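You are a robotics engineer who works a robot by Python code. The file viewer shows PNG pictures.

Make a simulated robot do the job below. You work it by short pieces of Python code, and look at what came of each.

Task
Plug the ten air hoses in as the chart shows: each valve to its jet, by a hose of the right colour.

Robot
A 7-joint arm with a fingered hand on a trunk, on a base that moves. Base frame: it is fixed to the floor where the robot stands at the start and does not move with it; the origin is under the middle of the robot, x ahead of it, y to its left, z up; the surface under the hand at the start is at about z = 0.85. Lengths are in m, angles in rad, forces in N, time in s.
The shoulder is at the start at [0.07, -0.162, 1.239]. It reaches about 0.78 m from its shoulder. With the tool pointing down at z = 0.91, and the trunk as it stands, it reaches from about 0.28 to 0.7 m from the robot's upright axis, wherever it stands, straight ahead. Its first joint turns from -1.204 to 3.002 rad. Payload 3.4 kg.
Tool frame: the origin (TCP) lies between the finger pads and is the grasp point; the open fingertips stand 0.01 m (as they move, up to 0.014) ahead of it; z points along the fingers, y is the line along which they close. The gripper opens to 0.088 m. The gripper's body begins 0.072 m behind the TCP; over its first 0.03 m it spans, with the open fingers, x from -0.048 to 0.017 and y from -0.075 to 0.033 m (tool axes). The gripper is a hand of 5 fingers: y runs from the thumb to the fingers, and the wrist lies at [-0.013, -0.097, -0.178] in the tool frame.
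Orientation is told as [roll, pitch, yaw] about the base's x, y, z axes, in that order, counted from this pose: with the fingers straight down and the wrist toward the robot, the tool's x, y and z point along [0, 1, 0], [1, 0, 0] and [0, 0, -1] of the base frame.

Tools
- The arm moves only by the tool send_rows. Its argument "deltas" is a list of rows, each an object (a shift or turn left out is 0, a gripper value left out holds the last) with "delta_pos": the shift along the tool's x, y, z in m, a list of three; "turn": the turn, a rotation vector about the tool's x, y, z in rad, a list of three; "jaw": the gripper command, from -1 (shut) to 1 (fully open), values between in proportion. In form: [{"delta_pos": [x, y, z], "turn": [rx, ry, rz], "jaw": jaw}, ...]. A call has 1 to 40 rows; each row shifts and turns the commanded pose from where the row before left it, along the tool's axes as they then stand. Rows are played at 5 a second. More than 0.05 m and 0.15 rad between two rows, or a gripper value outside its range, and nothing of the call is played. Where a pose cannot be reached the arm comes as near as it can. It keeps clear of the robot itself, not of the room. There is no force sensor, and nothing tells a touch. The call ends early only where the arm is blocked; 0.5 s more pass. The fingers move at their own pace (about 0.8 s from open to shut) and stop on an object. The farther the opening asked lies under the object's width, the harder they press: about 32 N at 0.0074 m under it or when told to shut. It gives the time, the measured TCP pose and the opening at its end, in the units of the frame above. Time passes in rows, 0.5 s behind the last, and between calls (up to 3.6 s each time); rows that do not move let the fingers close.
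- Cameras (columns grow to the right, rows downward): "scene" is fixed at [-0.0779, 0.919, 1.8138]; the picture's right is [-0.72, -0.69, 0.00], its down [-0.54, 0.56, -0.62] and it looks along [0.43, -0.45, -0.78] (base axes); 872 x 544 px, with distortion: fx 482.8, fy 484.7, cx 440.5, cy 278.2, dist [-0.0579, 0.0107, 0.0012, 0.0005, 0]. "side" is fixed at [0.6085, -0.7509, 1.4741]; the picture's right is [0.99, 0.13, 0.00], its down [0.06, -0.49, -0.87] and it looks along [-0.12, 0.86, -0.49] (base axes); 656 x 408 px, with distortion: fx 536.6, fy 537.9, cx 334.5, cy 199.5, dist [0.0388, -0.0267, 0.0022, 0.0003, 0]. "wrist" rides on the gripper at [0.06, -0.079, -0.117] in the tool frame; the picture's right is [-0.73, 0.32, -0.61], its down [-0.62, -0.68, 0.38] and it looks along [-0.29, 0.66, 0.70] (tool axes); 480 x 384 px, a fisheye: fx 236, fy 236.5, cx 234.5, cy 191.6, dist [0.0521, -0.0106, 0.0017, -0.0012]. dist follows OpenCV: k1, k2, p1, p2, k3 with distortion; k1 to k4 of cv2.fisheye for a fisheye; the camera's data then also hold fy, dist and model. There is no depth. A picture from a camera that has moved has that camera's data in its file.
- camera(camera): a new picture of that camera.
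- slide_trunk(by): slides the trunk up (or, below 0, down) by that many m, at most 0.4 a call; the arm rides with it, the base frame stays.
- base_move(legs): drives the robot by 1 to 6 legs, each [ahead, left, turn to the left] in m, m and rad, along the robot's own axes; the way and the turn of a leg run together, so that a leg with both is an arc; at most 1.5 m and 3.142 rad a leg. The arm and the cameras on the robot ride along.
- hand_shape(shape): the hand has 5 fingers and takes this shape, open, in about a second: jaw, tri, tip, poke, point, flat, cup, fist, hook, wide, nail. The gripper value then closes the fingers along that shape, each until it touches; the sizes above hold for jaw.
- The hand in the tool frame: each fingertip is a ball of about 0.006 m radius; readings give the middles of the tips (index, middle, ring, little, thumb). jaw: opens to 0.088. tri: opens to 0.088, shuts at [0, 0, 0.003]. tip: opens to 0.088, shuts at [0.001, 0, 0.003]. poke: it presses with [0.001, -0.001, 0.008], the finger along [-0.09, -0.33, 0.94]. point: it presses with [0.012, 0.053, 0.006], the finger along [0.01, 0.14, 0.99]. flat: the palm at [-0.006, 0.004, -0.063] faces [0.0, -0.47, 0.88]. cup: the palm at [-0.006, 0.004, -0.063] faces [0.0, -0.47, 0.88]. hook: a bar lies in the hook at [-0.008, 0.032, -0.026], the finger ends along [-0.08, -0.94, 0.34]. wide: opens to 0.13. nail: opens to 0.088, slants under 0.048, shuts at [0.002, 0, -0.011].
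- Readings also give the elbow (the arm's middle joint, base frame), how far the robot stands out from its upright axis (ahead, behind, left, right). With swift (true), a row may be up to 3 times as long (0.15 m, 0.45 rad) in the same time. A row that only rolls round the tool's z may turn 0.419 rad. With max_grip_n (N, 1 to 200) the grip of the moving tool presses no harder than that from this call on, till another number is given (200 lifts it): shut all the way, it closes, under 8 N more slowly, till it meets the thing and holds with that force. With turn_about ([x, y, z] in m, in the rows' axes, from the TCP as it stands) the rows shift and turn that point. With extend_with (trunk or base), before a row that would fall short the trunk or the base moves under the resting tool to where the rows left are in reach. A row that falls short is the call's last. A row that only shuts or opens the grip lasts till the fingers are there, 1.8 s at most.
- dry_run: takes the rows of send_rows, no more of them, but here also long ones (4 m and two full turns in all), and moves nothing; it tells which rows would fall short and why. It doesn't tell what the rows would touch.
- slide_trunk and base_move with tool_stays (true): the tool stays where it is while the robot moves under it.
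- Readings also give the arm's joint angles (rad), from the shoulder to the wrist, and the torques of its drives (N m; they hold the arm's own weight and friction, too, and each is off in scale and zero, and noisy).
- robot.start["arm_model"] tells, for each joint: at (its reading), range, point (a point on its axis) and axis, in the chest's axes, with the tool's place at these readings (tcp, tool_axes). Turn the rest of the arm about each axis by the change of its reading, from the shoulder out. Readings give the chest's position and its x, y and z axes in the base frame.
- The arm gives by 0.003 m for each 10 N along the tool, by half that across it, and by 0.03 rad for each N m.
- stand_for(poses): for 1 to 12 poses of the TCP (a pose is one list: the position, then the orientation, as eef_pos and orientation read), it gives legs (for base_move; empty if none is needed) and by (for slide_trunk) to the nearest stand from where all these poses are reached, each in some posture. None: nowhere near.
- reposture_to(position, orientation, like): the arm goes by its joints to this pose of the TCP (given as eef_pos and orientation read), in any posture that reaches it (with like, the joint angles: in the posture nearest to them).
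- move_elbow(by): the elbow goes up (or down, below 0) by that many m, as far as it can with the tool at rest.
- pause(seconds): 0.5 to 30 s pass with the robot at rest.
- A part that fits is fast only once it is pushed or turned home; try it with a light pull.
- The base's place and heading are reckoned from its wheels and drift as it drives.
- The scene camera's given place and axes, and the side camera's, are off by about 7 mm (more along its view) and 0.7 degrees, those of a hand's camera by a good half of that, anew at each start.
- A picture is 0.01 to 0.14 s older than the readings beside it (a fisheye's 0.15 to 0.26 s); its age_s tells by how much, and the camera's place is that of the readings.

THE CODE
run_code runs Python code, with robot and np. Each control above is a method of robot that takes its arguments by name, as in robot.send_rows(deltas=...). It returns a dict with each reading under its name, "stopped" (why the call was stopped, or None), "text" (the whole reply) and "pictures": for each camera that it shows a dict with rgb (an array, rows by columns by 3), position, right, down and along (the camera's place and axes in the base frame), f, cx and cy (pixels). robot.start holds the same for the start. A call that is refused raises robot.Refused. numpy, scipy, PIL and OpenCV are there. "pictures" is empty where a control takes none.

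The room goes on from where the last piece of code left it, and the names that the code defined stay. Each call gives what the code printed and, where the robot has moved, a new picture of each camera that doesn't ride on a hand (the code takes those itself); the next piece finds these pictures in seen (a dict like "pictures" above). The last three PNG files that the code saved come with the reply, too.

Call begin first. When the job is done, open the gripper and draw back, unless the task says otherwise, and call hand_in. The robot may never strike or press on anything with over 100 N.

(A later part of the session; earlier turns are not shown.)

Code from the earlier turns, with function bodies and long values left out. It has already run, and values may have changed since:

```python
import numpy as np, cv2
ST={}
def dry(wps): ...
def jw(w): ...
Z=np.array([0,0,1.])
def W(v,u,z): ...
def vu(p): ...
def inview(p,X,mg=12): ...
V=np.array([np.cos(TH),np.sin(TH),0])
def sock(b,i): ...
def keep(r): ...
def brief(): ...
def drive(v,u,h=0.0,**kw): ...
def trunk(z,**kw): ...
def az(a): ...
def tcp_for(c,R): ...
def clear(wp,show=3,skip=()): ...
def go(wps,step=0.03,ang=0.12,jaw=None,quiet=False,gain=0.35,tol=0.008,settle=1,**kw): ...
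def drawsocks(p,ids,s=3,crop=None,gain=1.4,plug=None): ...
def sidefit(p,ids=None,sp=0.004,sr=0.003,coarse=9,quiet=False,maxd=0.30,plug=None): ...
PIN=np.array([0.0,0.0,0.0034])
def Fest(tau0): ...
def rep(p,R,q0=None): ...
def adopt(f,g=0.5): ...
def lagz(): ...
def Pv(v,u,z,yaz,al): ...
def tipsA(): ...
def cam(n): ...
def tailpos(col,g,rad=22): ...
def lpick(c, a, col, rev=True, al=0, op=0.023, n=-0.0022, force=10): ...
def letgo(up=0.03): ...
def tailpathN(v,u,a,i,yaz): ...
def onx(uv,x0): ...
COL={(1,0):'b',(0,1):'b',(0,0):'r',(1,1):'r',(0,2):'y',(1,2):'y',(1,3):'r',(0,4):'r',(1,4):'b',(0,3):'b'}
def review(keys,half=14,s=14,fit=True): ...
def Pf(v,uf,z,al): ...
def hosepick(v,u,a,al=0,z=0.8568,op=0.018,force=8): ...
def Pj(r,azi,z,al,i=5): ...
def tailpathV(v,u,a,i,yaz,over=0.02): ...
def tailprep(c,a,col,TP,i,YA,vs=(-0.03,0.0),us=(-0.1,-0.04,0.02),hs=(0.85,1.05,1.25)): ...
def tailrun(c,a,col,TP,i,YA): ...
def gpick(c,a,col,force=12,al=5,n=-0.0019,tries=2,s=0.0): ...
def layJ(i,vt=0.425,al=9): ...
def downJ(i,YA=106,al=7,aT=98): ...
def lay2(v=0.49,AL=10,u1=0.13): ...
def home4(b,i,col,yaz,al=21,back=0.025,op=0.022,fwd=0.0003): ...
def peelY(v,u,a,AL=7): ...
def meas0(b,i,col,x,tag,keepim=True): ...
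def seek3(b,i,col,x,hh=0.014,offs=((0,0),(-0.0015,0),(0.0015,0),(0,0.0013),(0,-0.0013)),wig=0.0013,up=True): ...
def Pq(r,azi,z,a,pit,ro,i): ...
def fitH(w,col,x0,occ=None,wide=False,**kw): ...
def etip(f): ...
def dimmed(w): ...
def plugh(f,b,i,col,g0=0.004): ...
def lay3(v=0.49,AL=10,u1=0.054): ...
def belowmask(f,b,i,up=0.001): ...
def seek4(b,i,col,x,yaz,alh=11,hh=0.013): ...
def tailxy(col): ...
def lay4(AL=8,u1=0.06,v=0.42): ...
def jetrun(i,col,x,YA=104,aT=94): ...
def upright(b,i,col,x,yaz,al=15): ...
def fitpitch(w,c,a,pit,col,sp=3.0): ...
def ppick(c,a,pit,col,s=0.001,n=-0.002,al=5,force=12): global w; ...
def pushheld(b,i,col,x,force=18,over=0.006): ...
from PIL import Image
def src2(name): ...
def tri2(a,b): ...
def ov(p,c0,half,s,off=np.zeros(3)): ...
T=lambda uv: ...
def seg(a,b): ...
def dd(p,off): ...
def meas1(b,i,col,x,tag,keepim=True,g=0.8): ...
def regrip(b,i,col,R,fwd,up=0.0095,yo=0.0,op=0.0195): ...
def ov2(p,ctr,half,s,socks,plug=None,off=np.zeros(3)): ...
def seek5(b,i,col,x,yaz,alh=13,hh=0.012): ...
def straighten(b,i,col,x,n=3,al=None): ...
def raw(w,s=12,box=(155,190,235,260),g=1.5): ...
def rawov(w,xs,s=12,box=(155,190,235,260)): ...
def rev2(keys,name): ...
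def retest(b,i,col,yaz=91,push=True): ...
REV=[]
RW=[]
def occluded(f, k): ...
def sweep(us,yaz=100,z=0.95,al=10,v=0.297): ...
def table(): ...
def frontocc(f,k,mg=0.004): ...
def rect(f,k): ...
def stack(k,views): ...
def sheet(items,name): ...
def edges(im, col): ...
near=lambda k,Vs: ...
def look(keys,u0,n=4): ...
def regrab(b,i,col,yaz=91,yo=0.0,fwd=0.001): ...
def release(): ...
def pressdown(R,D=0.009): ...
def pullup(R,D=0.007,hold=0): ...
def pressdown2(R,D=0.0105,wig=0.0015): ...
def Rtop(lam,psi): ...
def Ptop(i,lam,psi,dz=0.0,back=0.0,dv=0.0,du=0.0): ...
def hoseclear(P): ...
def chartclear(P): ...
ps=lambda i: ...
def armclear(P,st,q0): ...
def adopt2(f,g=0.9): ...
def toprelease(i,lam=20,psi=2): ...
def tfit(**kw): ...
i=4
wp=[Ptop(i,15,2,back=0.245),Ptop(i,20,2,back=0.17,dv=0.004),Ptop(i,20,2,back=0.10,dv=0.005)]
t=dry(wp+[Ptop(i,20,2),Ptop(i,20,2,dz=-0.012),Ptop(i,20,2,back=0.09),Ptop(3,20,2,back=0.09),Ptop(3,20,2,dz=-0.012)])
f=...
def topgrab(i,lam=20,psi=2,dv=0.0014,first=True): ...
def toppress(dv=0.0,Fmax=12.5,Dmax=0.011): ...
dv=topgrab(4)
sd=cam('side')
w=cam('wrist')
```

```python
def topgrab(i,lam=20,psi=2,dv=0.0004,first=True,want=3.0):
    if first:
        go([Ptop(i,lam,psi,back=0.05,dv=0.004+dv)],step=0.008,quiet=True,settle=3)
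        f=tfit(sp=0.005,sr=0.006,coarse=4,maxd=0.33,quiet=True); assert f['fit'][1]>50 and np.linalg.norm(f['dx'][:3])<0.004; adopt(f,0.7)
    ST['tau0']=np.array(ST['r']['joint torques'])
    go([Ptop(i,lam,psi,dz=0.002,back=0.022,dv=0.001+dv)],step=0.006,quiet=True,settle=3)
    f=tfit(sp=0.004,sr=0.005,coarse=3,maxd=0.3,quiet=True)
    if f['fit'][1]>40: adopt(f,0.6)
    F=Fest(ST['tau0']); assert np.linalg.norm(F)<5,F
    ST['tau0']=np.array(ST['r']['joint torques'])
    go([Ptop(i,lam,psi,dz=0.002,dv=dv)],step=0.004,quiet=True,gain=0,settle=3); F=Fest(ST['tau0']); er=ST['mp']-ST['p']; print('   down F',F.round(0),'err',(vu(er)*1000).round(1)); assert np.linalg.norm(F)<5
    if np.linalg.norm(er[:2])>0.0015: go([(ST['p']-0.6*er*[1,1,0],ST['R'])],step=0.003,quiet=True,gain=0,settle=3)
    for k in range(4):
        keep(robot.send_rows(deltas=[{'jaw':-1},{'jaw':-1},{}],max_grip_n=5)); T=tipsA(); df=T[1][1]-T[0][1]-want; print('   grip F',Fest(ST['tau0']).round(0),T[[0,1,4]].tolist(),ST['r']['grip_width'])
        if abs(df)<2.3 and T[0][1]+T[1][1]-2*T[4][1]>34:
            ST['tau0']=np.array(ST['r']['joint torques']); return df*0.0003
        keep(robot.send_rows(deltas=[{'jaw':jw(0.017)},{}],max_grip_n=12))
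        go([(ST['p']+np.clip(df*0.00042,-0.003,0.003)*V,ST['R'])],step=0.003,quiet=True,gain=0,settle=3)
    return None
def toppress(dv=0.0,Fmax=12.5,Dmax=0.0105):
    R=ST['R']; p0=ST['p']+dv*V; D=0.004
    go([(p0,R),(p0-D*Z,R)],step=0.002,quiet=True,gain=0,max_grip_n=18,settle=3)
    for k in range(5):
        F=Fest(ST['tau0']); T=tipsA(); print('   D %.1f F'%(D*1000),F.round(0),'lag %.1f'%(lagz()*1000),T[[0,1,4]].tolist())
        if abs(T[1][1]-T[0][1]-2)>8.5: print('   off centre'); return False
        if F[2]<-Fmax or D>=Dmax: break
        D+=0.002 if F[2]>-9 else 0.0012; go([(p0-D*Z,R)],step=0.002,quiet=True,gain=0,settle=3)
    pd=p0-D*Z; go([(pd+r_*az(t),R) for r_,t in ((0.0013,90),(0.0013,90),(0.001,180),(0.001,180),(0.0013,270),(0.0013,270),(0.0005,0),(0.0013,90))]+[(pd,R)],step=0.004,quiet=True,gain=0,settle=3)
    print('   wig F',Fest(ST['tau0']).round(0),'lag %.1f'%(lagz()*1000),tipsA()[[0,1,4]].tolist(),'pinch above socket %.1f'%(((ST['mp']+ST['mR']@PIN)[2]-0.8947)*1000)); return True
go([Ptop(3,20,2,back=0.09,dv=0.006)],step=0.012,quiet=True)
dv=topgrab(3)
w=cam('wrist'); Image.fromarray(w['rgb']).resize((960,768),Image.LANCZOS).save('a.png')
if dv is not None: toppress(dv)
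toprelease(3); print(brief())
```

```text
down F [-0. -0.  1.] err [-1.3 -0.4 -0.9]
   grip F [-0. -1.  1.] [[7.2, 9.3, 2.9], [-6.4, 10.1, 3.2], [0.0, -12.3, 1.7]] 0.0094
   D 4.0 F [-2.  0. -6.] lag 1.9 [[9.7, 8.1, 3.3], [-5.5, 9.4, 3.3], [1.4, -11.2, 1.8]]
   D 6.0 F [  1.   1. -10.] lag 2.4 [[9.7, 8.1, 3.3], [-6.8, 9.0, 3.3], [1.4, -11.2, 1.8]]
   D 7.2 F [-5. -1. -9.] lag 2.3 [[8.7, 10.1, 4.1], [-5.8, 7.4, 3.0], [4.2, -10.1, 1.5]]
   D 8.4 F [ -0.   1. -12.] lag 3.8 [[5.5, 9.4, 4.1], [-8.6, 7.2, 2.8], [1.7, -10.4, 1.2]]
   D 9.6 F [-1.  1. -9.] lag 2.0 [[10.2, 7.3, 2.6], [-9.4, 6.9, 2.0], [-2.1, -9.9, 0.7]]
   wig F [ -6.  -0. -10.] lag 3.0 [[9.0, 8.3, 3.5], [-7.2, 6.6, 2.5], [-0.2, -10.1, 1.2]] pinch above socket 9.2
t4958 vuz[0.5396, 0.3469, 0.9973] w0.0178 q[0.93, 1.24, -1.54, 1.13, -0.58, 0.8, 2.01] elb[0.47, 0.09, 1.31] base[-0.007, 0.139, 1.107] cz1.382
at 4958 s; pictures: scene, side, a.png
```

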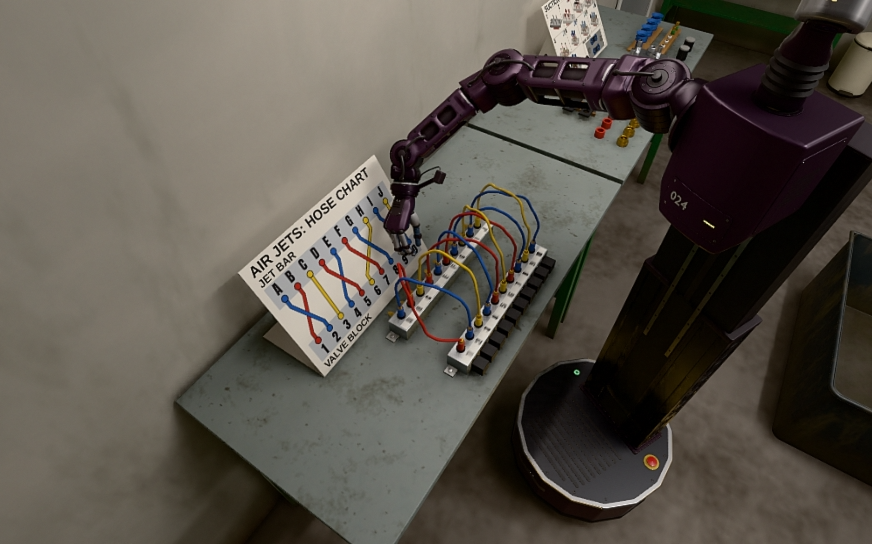

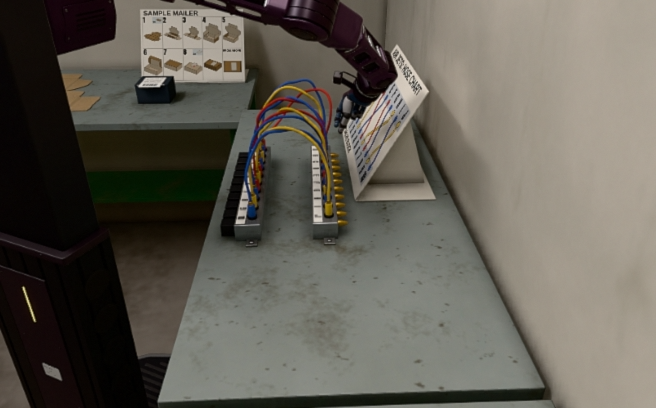

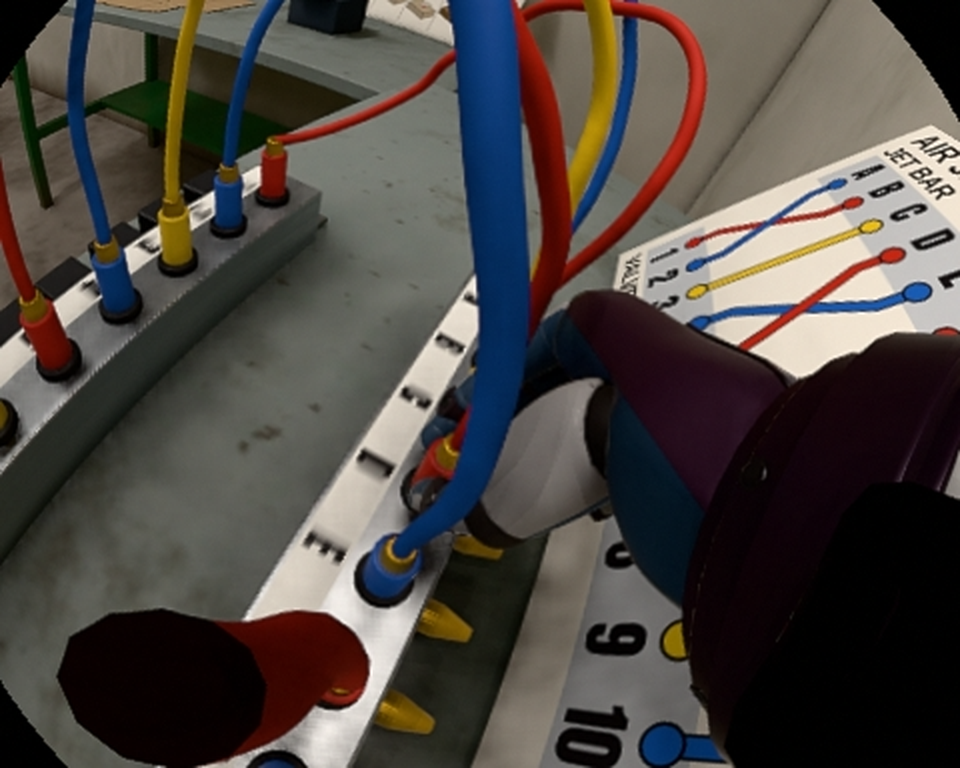

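```python
go([Ptop(3,20,2,back=0.16,dv=0.003),Ptop(3,15,2,back=0.245)],step=0.015,ang=0.08,quiet=True,settle=1)
R=Rtop(5,0); P=(tcp_for(W(0.49,0.31,1.16),R),R); print(dry([P]).split('fingertips')[0]); go([P],step=0.015,ang=0.08,quiet=True)
drive(-0.07,-0.22,0.9); print(vu(ST['p']))
trunk(1.44,tool_stays=True)
rep(*Pv(0.37,-0.08,1.05,100,22),q0=[-0.3,0.3,-0.5,2.0,-1.2,-0.9,0.3]); print(brief())
```

```text
every row is in reach

drive t4965 vuz[0.4586, -0.1342, 1.1633] w0.0178 q[1.23, 1.73, -1.44, 1.99, -1.32, 0.76, 2.82] elb[0.34, -0.46, 1.39] base[-0.062, -0.213, 0.912] cz1.385 
[ 0.4586 -0.1342  1.1633]
trunk t4967 vuz[0.4593, -0.1325, 1.1631] w0.0178 q[1.18, 1.68, -1.58, 1.94, -1.35, 0.58, 2.76] elb[0.35, -0.44, 1.44] base[-0.062, -0.213, 0.912] cz1.438 
like [-0.51  0.74 -0.37  2.1  -1.   -0.66  0.26] 0.41
repost t4970 vuz[0.3679, -0.0792, 1.0517] w0.0178 q[-0.53, 0.7, -0.34, 2.1, -1.01, -0.63, 0.23] elb[0.2, -0.45, 1.21] base[-0.062, -0.213, 0.912] cz1.440 
t4970 vuz[0.3679, -0.0792, 1.0517] w0.0178 q[-0.53, 0.7, -0.34, 2.1, -1.01, -0.63, 0.23] elb[0.2, -0.45, 1.21] base[-0.062, -0.213, 0.912] cz1.440
at 4970 s; pictures: scene, side
```

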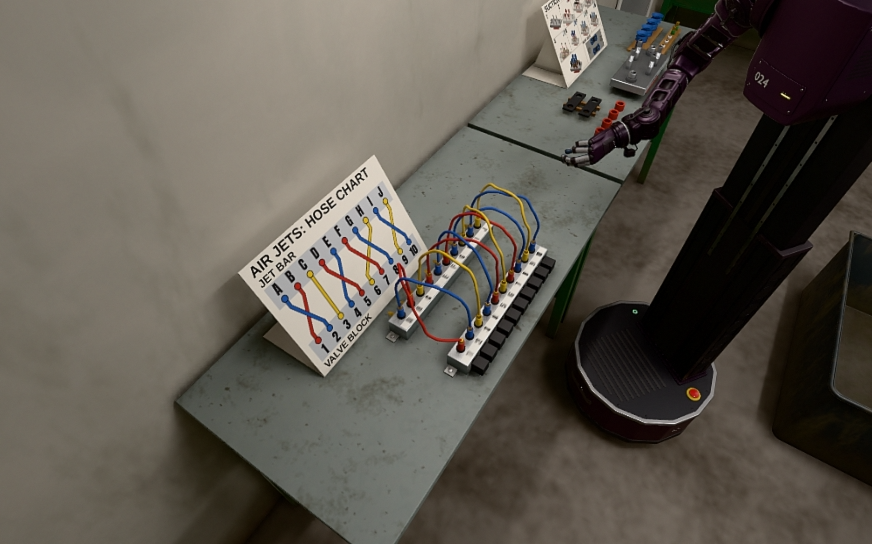

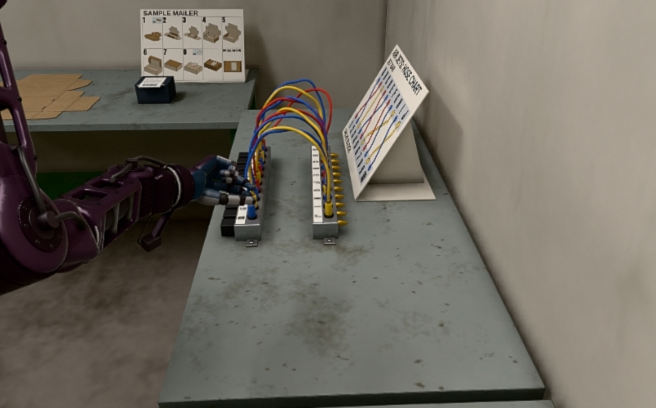

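```python
wp=[Pv(0.32,-0.02,0.99,100,14),Pv(0.285,0.04,0.955,100,10)]
t=dry(wp); print(t.split('fingertips')[0]); assert t.startswith('every'); clear([(ST['p'],ST['R'])]+wp,2)
go(wp,step=0.02,quiet=True)
drive(-0.06,-0.10,0.75,tool_stays=True); print(brief())
go([Pv(0.285,0.12,0.955,100,10)],step=0.015,quiet=True,settle=3)
f=sidefit(cam('wrist'),sp=0.012,sr=0.01,coarse=14,maxd=0.4); Image.fromarray(drawsocks(f,[(b,j) for b in (0,1) for j in range(10)],3)).save('a.png')
```

```text
every row is in reach

clear [('coil', 70, 'idip', '13/13'), ('valve', 76, 'idip', '13/13')]
drive t4976 vuz[0.2793, 0.0384, 0.953] w0.0178 q[-0.34, 0.41, -0.74, 1.55, -1.9, -0.77, 0.75] elb[0.12, -0.29, 1.16] base[-0.06, -0.097, 0.749] cz1.440 
t4976 vuz[0.2793, 0.0384, 0.953] w0.0178 q[-0.34, 0.41, -0.74, 1.55, -1.9, -0.77, 0.75] elb[0.12, -0.29, 1.16] base[-0.06, -0.097, 0.749] cz1.440 
sidefit n 167 good 163 shift [ 0.  -2.9  0.1] rot [ 4.5 11.6 -3.8] sd [0.3 0.3 0.3] bias -0.08
at 4978 s; pictures: scene, side, a.png
```

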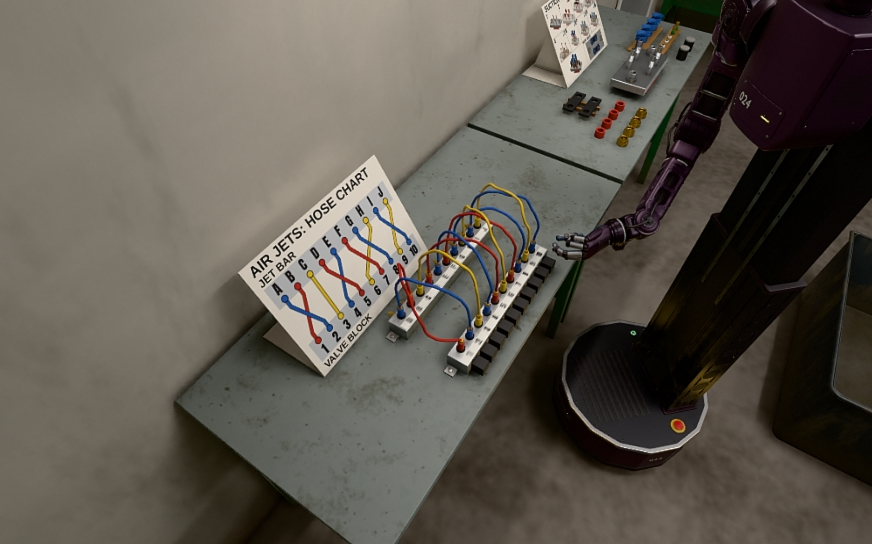

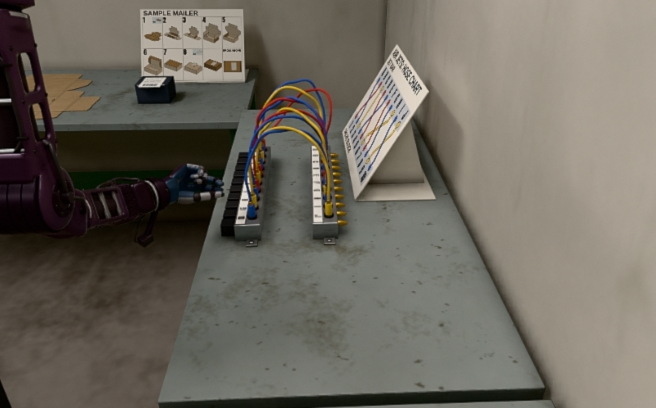

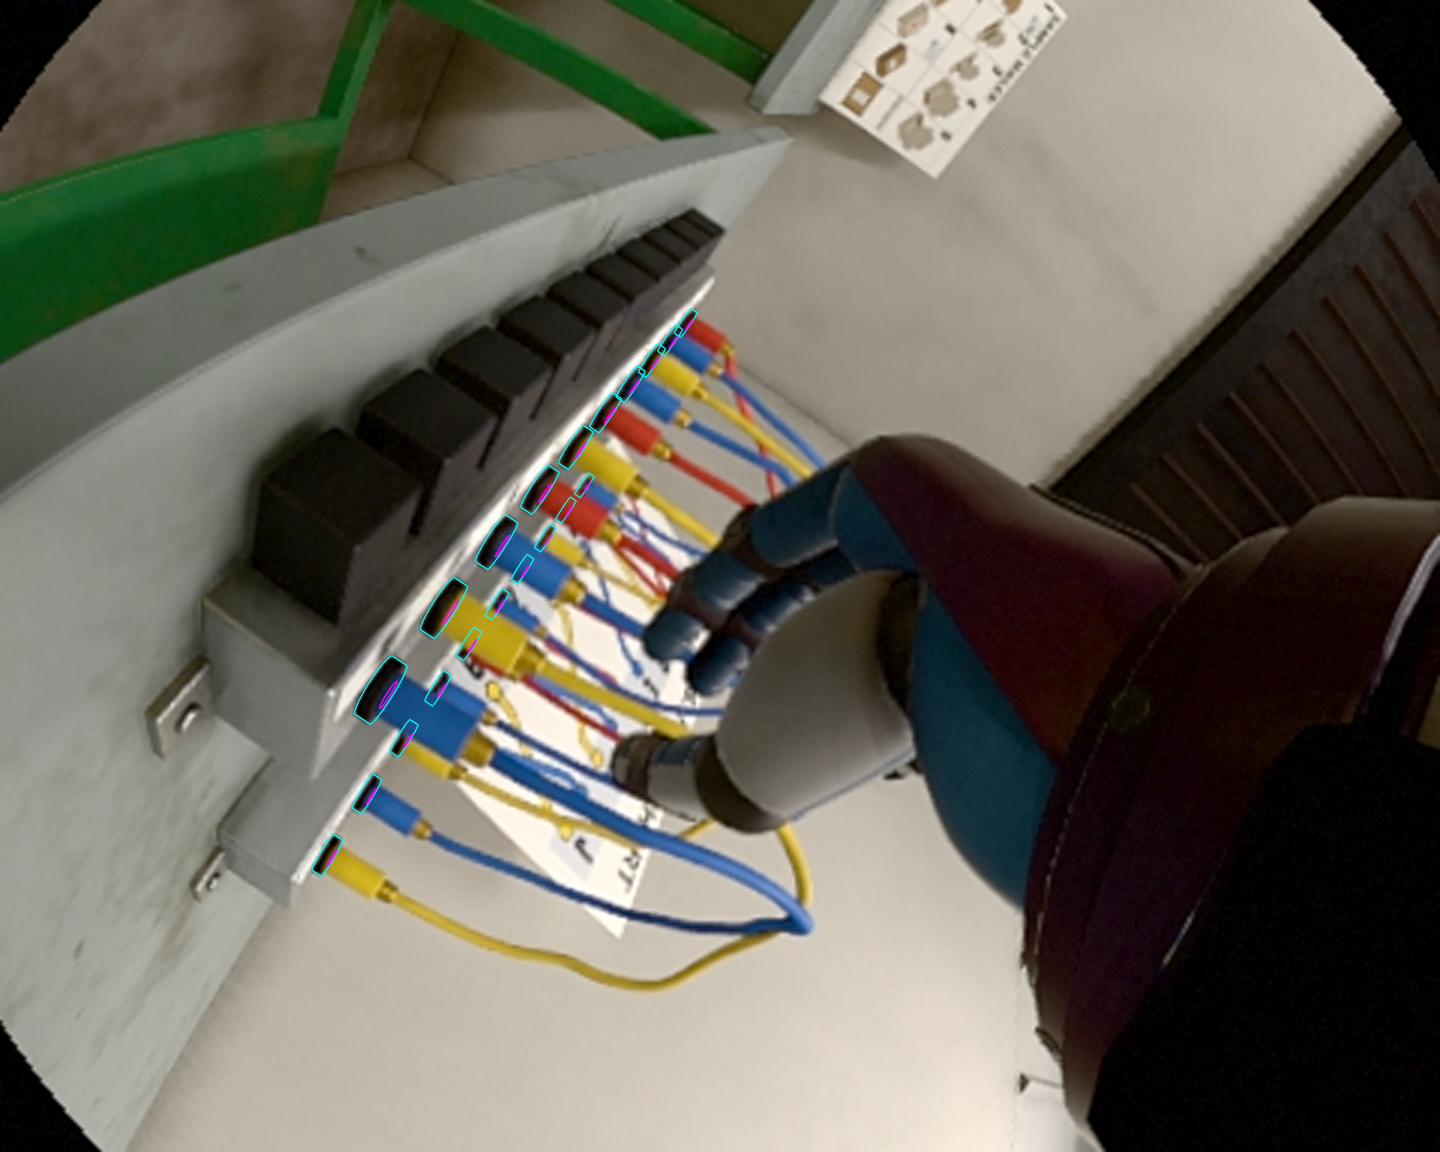

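```python
adopt(f,0.9); RWold=list(RW); RW.clear(); REV.clear()
def sweep2(us,yaz=100,z=0.95,al=10,v=0.297):
    t=dry([Pv(v,u_,z,yaz,al) for u_ in us]); assert t.startswith('every'),t
    for u_ in us:
        P_=Pv(v,u_,z,yaz,al); assert clear([(ST['p'],ST['R']),P_],0)>0.015
        go([P_],step=0.012,quiet=True,settle=3)
        f=sidefit(cam('wrist'),sp=0.006,sr=0.008,coarse=6,maxd=0.38,quiet=True)
        if f['fit'][1]<60: print('weak',u_,f['fit']); continue
        adopt(f,0.6); RW.append(f)
sweep2(np.arange(0.11,0.191,0.01))
for bu,us in ((0.02,np.arange(0.20,0.291,0.01)),(0.12,np.arange(0.30,0.391,0.01)),(0.22,np.arange(0.40,0.481,0.01))):
    drive(-0.055,bu,0.75,tool_stays=True); sweep2(us)
def report():
    for b in (1,0):
        for i in range(10):
            k=(b,i); L=[]
            for f in RW:
                D=np.linalg.norm(sock(*k)-f['position'])
                if D<(0.42 if b else 0.27) and inview(f,sock(*k),20) and inview(f,sock(*k)+0.04*Z,20) and not frontocc(f,k): L.append(edges(rect(f,k),COL[k]))
            L=np.array(L); m=np.median(L,0)
            print('ABCDEFGHIJ'[i] if b else i+1,COL[k],len(L),'above seat %.2f'%(m[0]-{'r':25.68,'b':26.01,'y':26.0}[COL[k]]),'collar %.2f'%m[1])
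report()
sheet([('ABCDEFGHIJ'[i],(1,i),RW) for i in range(10)],'a.png')
sheet([('v%d'%(i+1),(0,i),near((0,i),RW)) for i in range(10)],'b.png')
```

```text
drive t4990 vuz[0.2936, 0.1893, 0.9512] w0.0178 q[-0.26, 0.35, -0.74, 1.49, -1.85, -0.74, 0.7] elb[0.13, -0.15, 1.15] base[-0.055, 0.023, 0.747] cz1.439 
drive t5002 vuz[0.2993, 0.2885, 0.9524] w0.0178 q[-0.24, 0.36, -0.76, 1.49, -1.84, -0.75, 0.7] elb[0.13, -0.05, 1.15] base[-0.054, 0.119, 0.754] cz1.440 
drive t5014 vuz[0.293, 0.3901, 0.9518] w0.0178 q[-0.24, 0.35, -0.77, 1.48, -1.83, -0.76, 0.69] elb[0.13, 0.05, 1.15] base[-0.05, 0.223, 0.755] cz1.439 
A b 6 above seat 0.31 collar 34.14
B r 8 above seat 0.53 collar 34.70
C y 9 above seat 0.07 collar 32.83
D r 8 above seat -0.02 collar 34.16
E b 10 above seat -0.02 collar 34.01
F r 10 above seat 0.07 collar 34.11
G b 9 above seat 0.19 collar 34.14
H y 7 above seat 0.64 collar 33.23
I b 8 above seat 0.07 collar 34.08
J y 10 above seat 0.13 collar 33.06
1 r 13 above seat 0.03 collar 34.20
2 b 17 above seat 0.08 collar 33.97
3 y 21 above seat 0.21 collar 33.34
4 b 20 above seat 0.09 collar 33.99
5 r 20 above seat 0.07 collar 33.99
6 y 20 above seat 0.03 collar 33.16
7 r 20 above seat 0.31 collar 34.32
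8 b 19 above seat 0.03 collar 33.93
9 y 14 above seat 0.05 collar 32.97
10 b 11 above seat 0.20 collar 34.23
at 5022 s; pictures: scene, side, a.png, b.png
```

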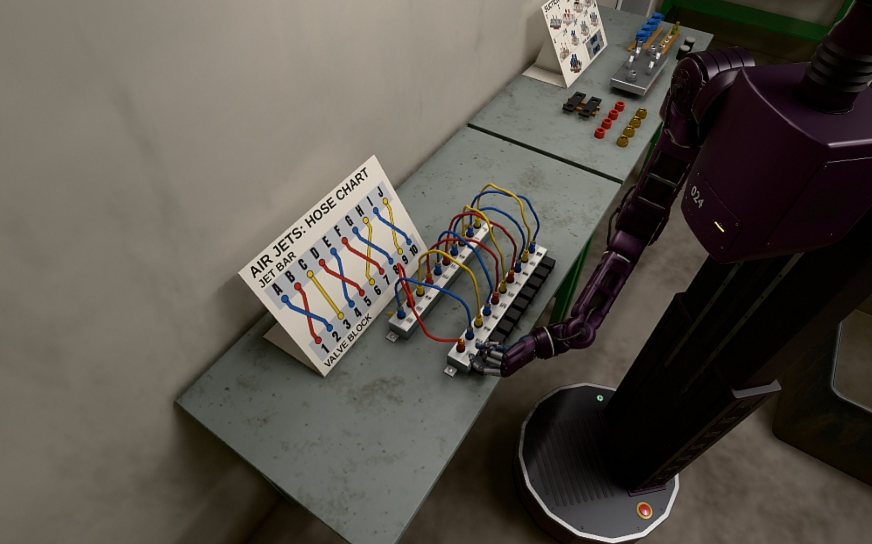

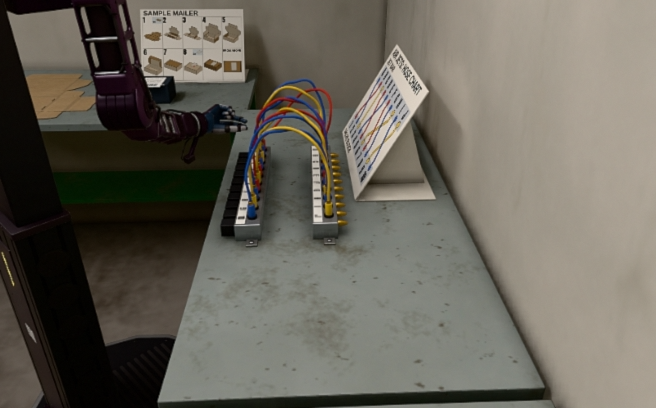

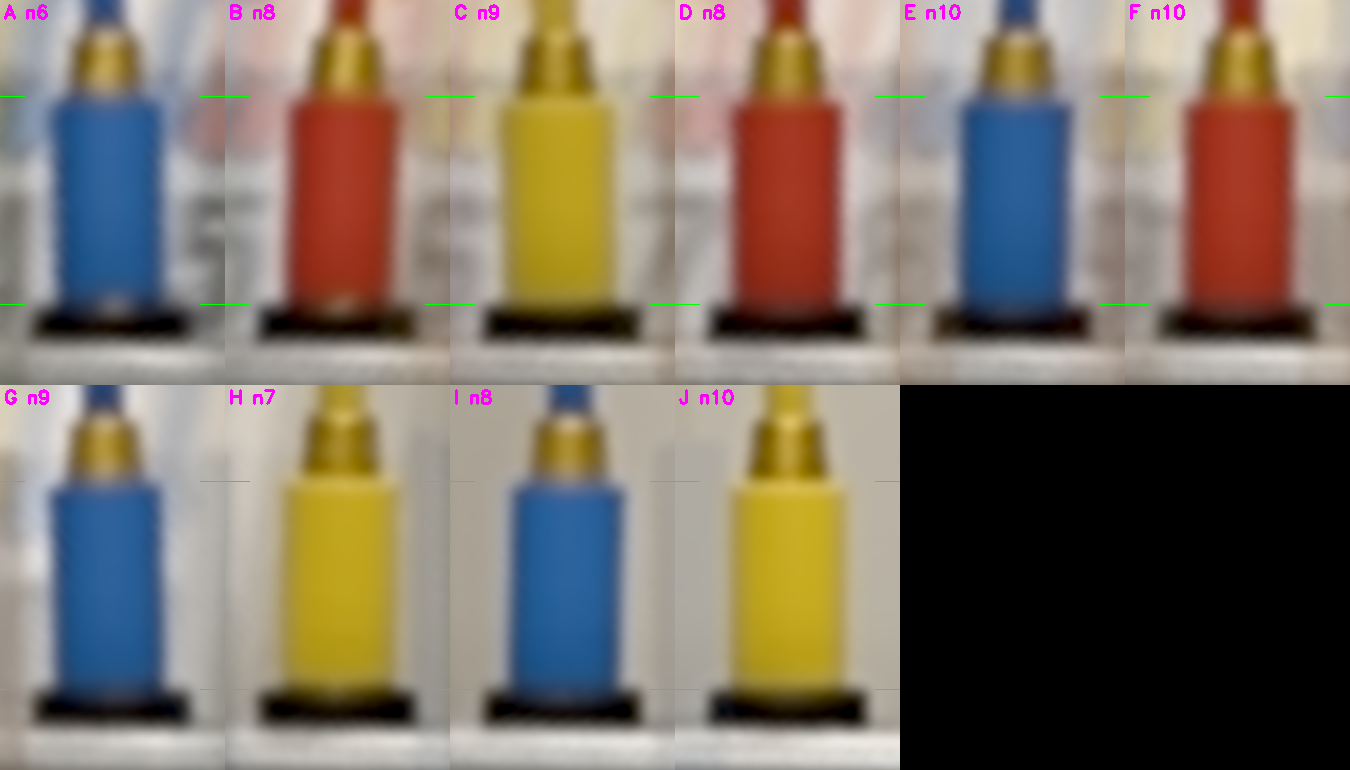

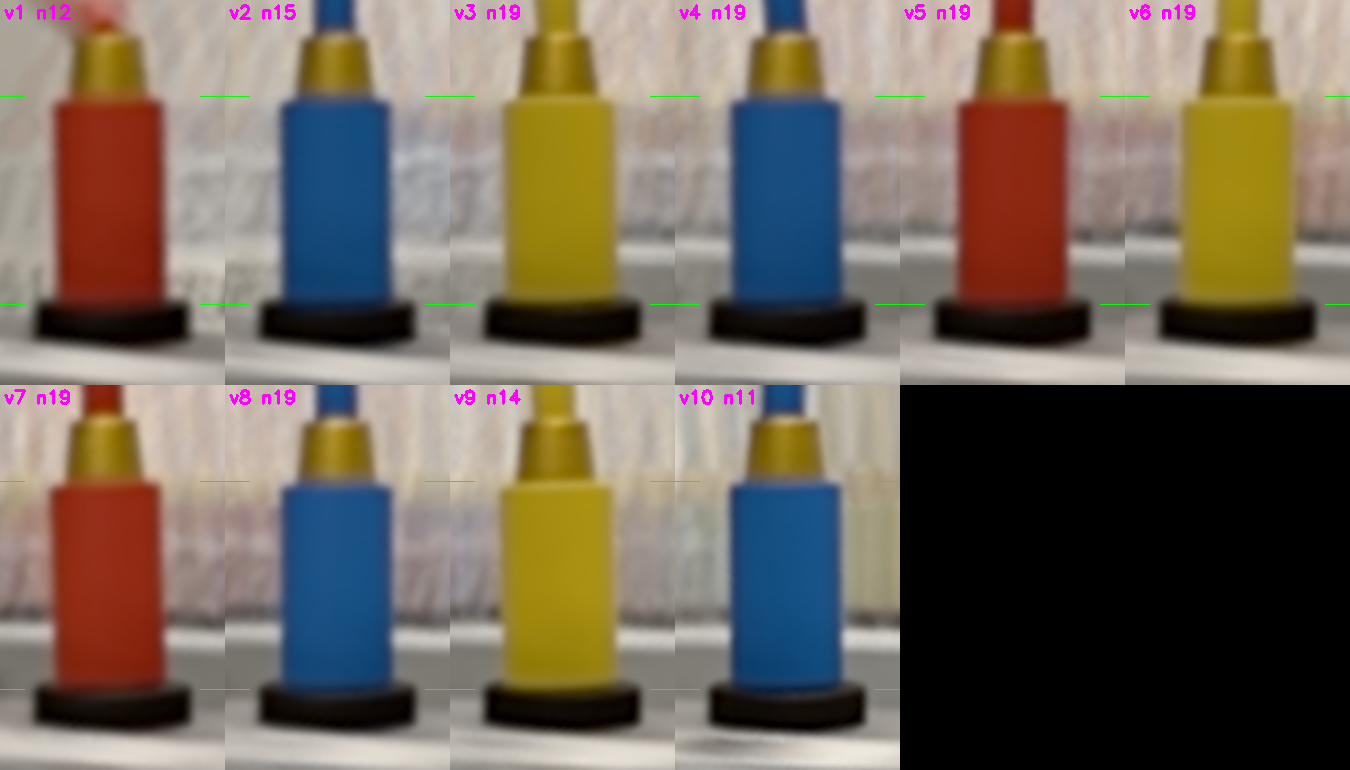

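```python
go([Pv(0.265,0.44,0.965,100,12)],step=0.015,quiet=True)
drive(-0.055,-0.21,0.755); print(vu(ST['p']))
wp=[Pv(0.33,0.0,1.02,100,20),Pv(0.37,-0.05,1.10,100,25)]
t=dry(wp); print(t.split('fingertips')[0]); assert t.startswith('every'); clear([(ST['p'],ST['R'])]+wp,2)
go(wp,step=0.02,quiet=True)
drive(-0.05,-0.22,1.1,tool_stays=False) if False else None
R=Rtop(5,0); P=(tcp_for(W(0.46,-0.10,1.15),R),R)
rep(*P,q0=[1.18,1.68,-1.58,1.94,-1.35,0.58,2.76]); print(brief())
```

```text
drive t5027 vuz[0.2603, 0.0007, 0.9659] w0.0178 q[-0.23, 0.22, -0.77, 1.51, -1.77, -0.72, 0.51] elb[0.1, -0.35, 1.14] base[-0.057, -0.215, 0.741] cz1.440 
[0.2603 0.0007 0.9659]
every row is in reach

clear [('coil', 105, 'idip', '0/13'), ('plug0_9', 106, 'idip', '4/13')]
like [ 1.33  1.28 -1.66  1.75 -1.28  0.71  2.59] 0.41
repost t5033 vuz[0.4604, -0.0993, 1.1538] w0.0178 q[1.31, 1.29, -1.64, 1.77, -1.31, 0.71, 2.62] elb[0.38, -0.43, 1.41] base[-0.057, -0.215, 0.741] cz1.441 
t5033 vuz[0.4604, -0.0993, 1.1538] w0.0178 q[1.31, 1.29, -1.64, 1.77, -1.31, 0.71, 2.62] elb[0.38, -0.43, 1.41] base[-0.057, -0.215, 0.741] cz1.441
at 5033 s; pictures: scene, side
```

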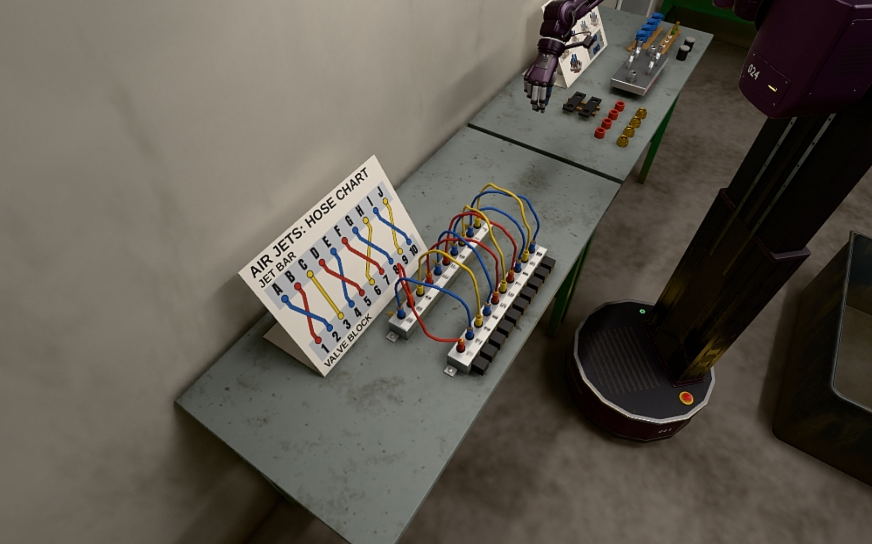

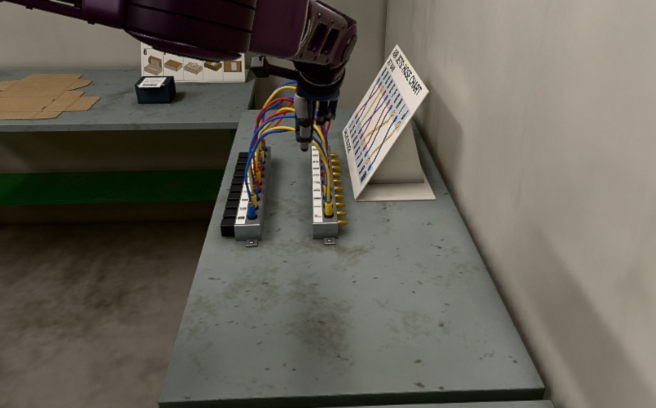

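```python
trunk(1.39,tool_stays=True)
drive(-0.012,0.015,1.1)
i=7
wp=[Ptop(i,14,2,back=0.255),Ptop(i,20,2,back=0.19,dv=0.005),Ptop(i,20,2,back=0.10,dv=0.005)]
t=dry(wp+[Ptop(i,20,2),Ptop(i,20,2,dz=-0.012)]); print(t.split('fingertips')[0]); assert t.startswith('every')
go(wp[:2],step=0.015,ang=0.08,quiet=True,settle=3)
f=tfit(sp=0.01,sr=0.01,coarse=12,maxd=0.42); assert f['fit'][1]>70; adopt2(f)
go(wp[2:],step=0.012,quiet=True,settle=3); f=tfit(sp=0.006,sr=0.008,coarse=6,maxd=0.36); assert f['fit'][1]>70; adopt2(f,0.8); print(brief())
dv=topgrab(7)
w=cam('wrist'); Image.fromarray(w['rgb']).resize((960,768),Image.LANCZOS).save('a.png')
if dv is not None: toppress(dv)
toprelease(7); print(brief())
```

```text
trunk t5035 vuz[0.4603, -0.0995, 1.1541] w0.0178 q[1.47, 1.32, -1.66, 1.83, -1.29, 0.83, 2.69] elb[0.38, -0.43, 1.38] base[-0.057, -0.215, 0.741] cz1.389 
drive t5037 vuz[0.4389, 0.2936, 1.1541] w0.0178 q[1.47, 1.32, -1.66, 1.83, -1.29, 0.83, 2.69] elb[0.48, -0.05, 1.38] base[-0.007, 0.007, 1.093] cz1.389 
every row is in reach

sidefit n 140 good 127 shift [-2.6  2.7 -0.2] rot [-0.2  0.3  1.7] sd [1.3 1.2 1.1] bias -0.0
sidefit n 156 good 138 shift [-1.   0.4  0.2] rot [-2.8  1.   0.4] sd [0.5 0.5 0.7] bias 0.06
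t5043 vuz[0.5449, 0.1936, 1.0056] w0.0178 q[1.03, 1.28, -1.71, 1.14, -0.46, 0.81, 1.92] elb[0.47, -0.05, 1.33] base[-0.01, 0.008, 1.095] cz1.390 
   down F [-0.  0. -0.] err [ 0.5  0.8 -0.1]
   grip F [-1. -2. -0.] [[8.1, 8.1, 4.0], [-8.0, 7.2, 3.0], [-1.2, -14.3, 3.5]] 0.0061
   grip F [-1.  2. -1.] [[6.3, 8.2, 4.1], [-6.9, 10.0, 2.9], [-1.3, -10.6, 2.7]] 0.0049
   D 4.0 F [ 1.  0. -6.] lag 2.0 [[6.4, 7.7, 2.8], [-9.2, 8.9, 2.9], [-1.4, -9.8, 2.7]]
   D 6.0 F [ 1.  0. -9.] lag 2.3 [[6.4, 7.7, 2.8], [-9.2, 8.9, 2.9], [-1.4, -9.8, 2.7]]
   D 8.0 F [  2.   1. -12.] lag 4.0 [[7.2, 7.5, 2.9], [-9.2, 8.9, 2.9], [-1.4, -9.8, 2.7]]
   D 9.2 F [  1.   1. -14.] lag 6.8 [[7.2, 7.5, 2.9], [-7.9, 10.2, 3.0], [-1.4, -9.8, 2.7]]
   wig F [  2.   3. -12.] lag 6.6 [[7.9, 5.6, 2.5], [-6.8, 9.6, 2.4], [-2.1, -10.8, 3.2]] pinch above socket 14.4
t5067 vuz[0.5397, 0.1967, 0.9967] w0.0188 q[0.99, 1.26, -1.68, 1.12, -0.46, 0.81, 1.9] elb[0.47, -0.04, 1.32] base[-0.01, 0.008, 1.095] cz1.389
at 5067 s; pictures: scene, side, a.png
```

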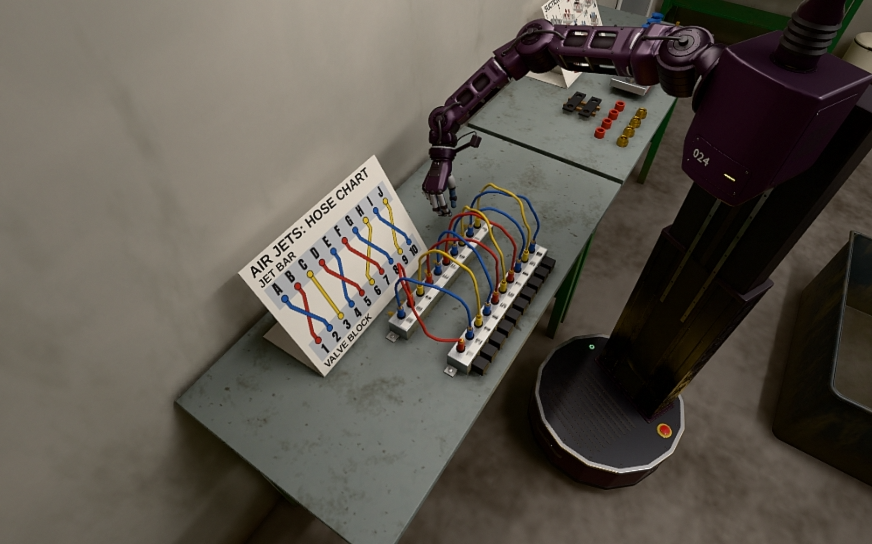

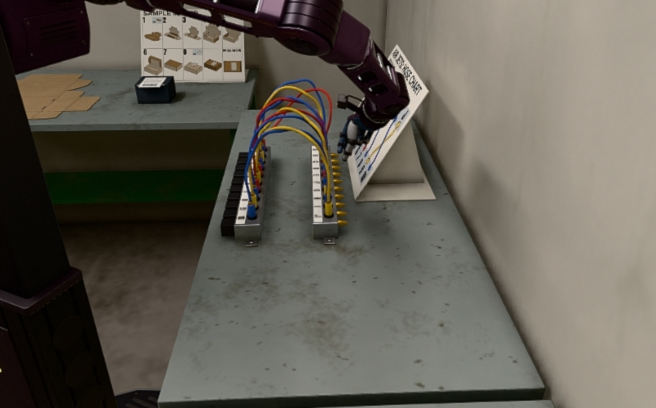

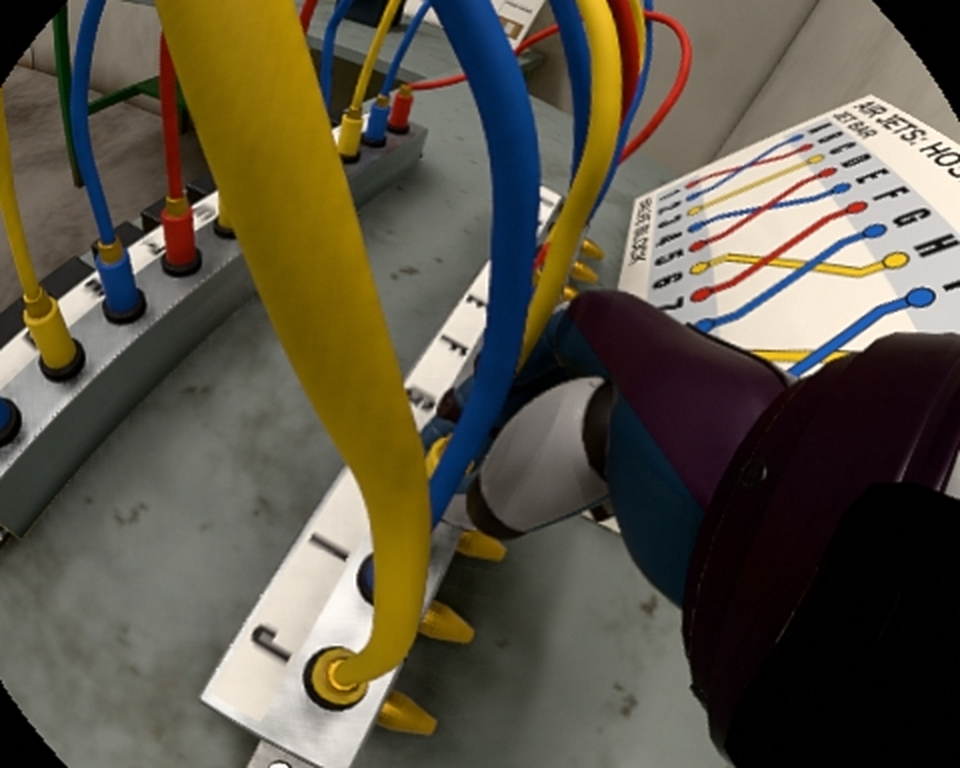

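```python
go([Ptop(7,20,2,back=0.16,dv=0.003),Ptop(7,15,2,back=0.25)],step=0.015,ang=0.08,quiet=True,settle=1)
drive(-0.012,0.24,1.1)
f=tfit(sp=0.01,sr=0.01,coarse=10,maxd=0.45); assert f['fit'][1]>60; adopt2(f)
i=1; wp=[Ptop(i,15,2,back=0.25),Ptop(i,20,2,back=0.18,dv=0.005)]
t=dry(wp+[Ptop(i,20,2,back=0.08,dv=0.025),Ptop(i,20,2,back=0.03,dv=0.02),Ptop(i,20,2,dz=-0.012)]); print(t.split('fingertips')[0]); assert t.startswith('every')
go(wp,step=0.012,ang=0.08,quiet=True,settle=3); f=tfit(sp=0.006,sr=0.008,coarse=6,maxd=0.40); adopt2(f,0.8); fB=f
Image.fromarray(drawsocks(f,[(b,j) for b in (0,1) for j in range(10)],3)).save('a.png'); print(brief(),vu(f['position']))
sd=cam('side'); Image.fromarray(sd['rgb'][20:220,240:460]).resize((1100,1000),Image.LANCZOS).save('b.png')
for P in (Ptop(i,20,2,back=0.08,dv=0.025),Ptop(i,20,2,back=0.03,dv=0.02),Ptop(i,20,2,back=0.0,dv=0.015)): print(chartclear(P))
```

```text
drive t5072 vuz[0.5667, 0.4281, 1.1537] w0.0190 q[1.36, 1.48, -1.58, 1.36, -0.89, 1.03, 2.34] elb[0.46, 0.14, 1.38] base[-0.013, 0.242, 1.101] cz1.389 
sidefit n 130 good 122 shift [-0.  -0.2 -0.6] rot [-1.2  1.7  2.4] sd [1.9 2.3 1.7] bias 0.09
every row is in reach

sidefit n 133 good 113 shift [-1.   2.5  0.3] rot [-3.9 -0.9  2.7] sd [1.  1.5 1.2] bias 0.05
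t5074 vuz[0.5711, 0.4254, 1.0823] w0.0190 q[1.17, 1.37, -1.61, 1.15, -0.64, 0.99, 2.1] elb[0.47, 0.17, 1.35] base[-0.013, 0.242, 1.105] cz1.389  [0.562  0.3406 1.2218]
(38, 'wrist')
(34, 'wrist')
(33, 'wrist')
at 5074 s; pictures: scene, side, a.png, b.png
```

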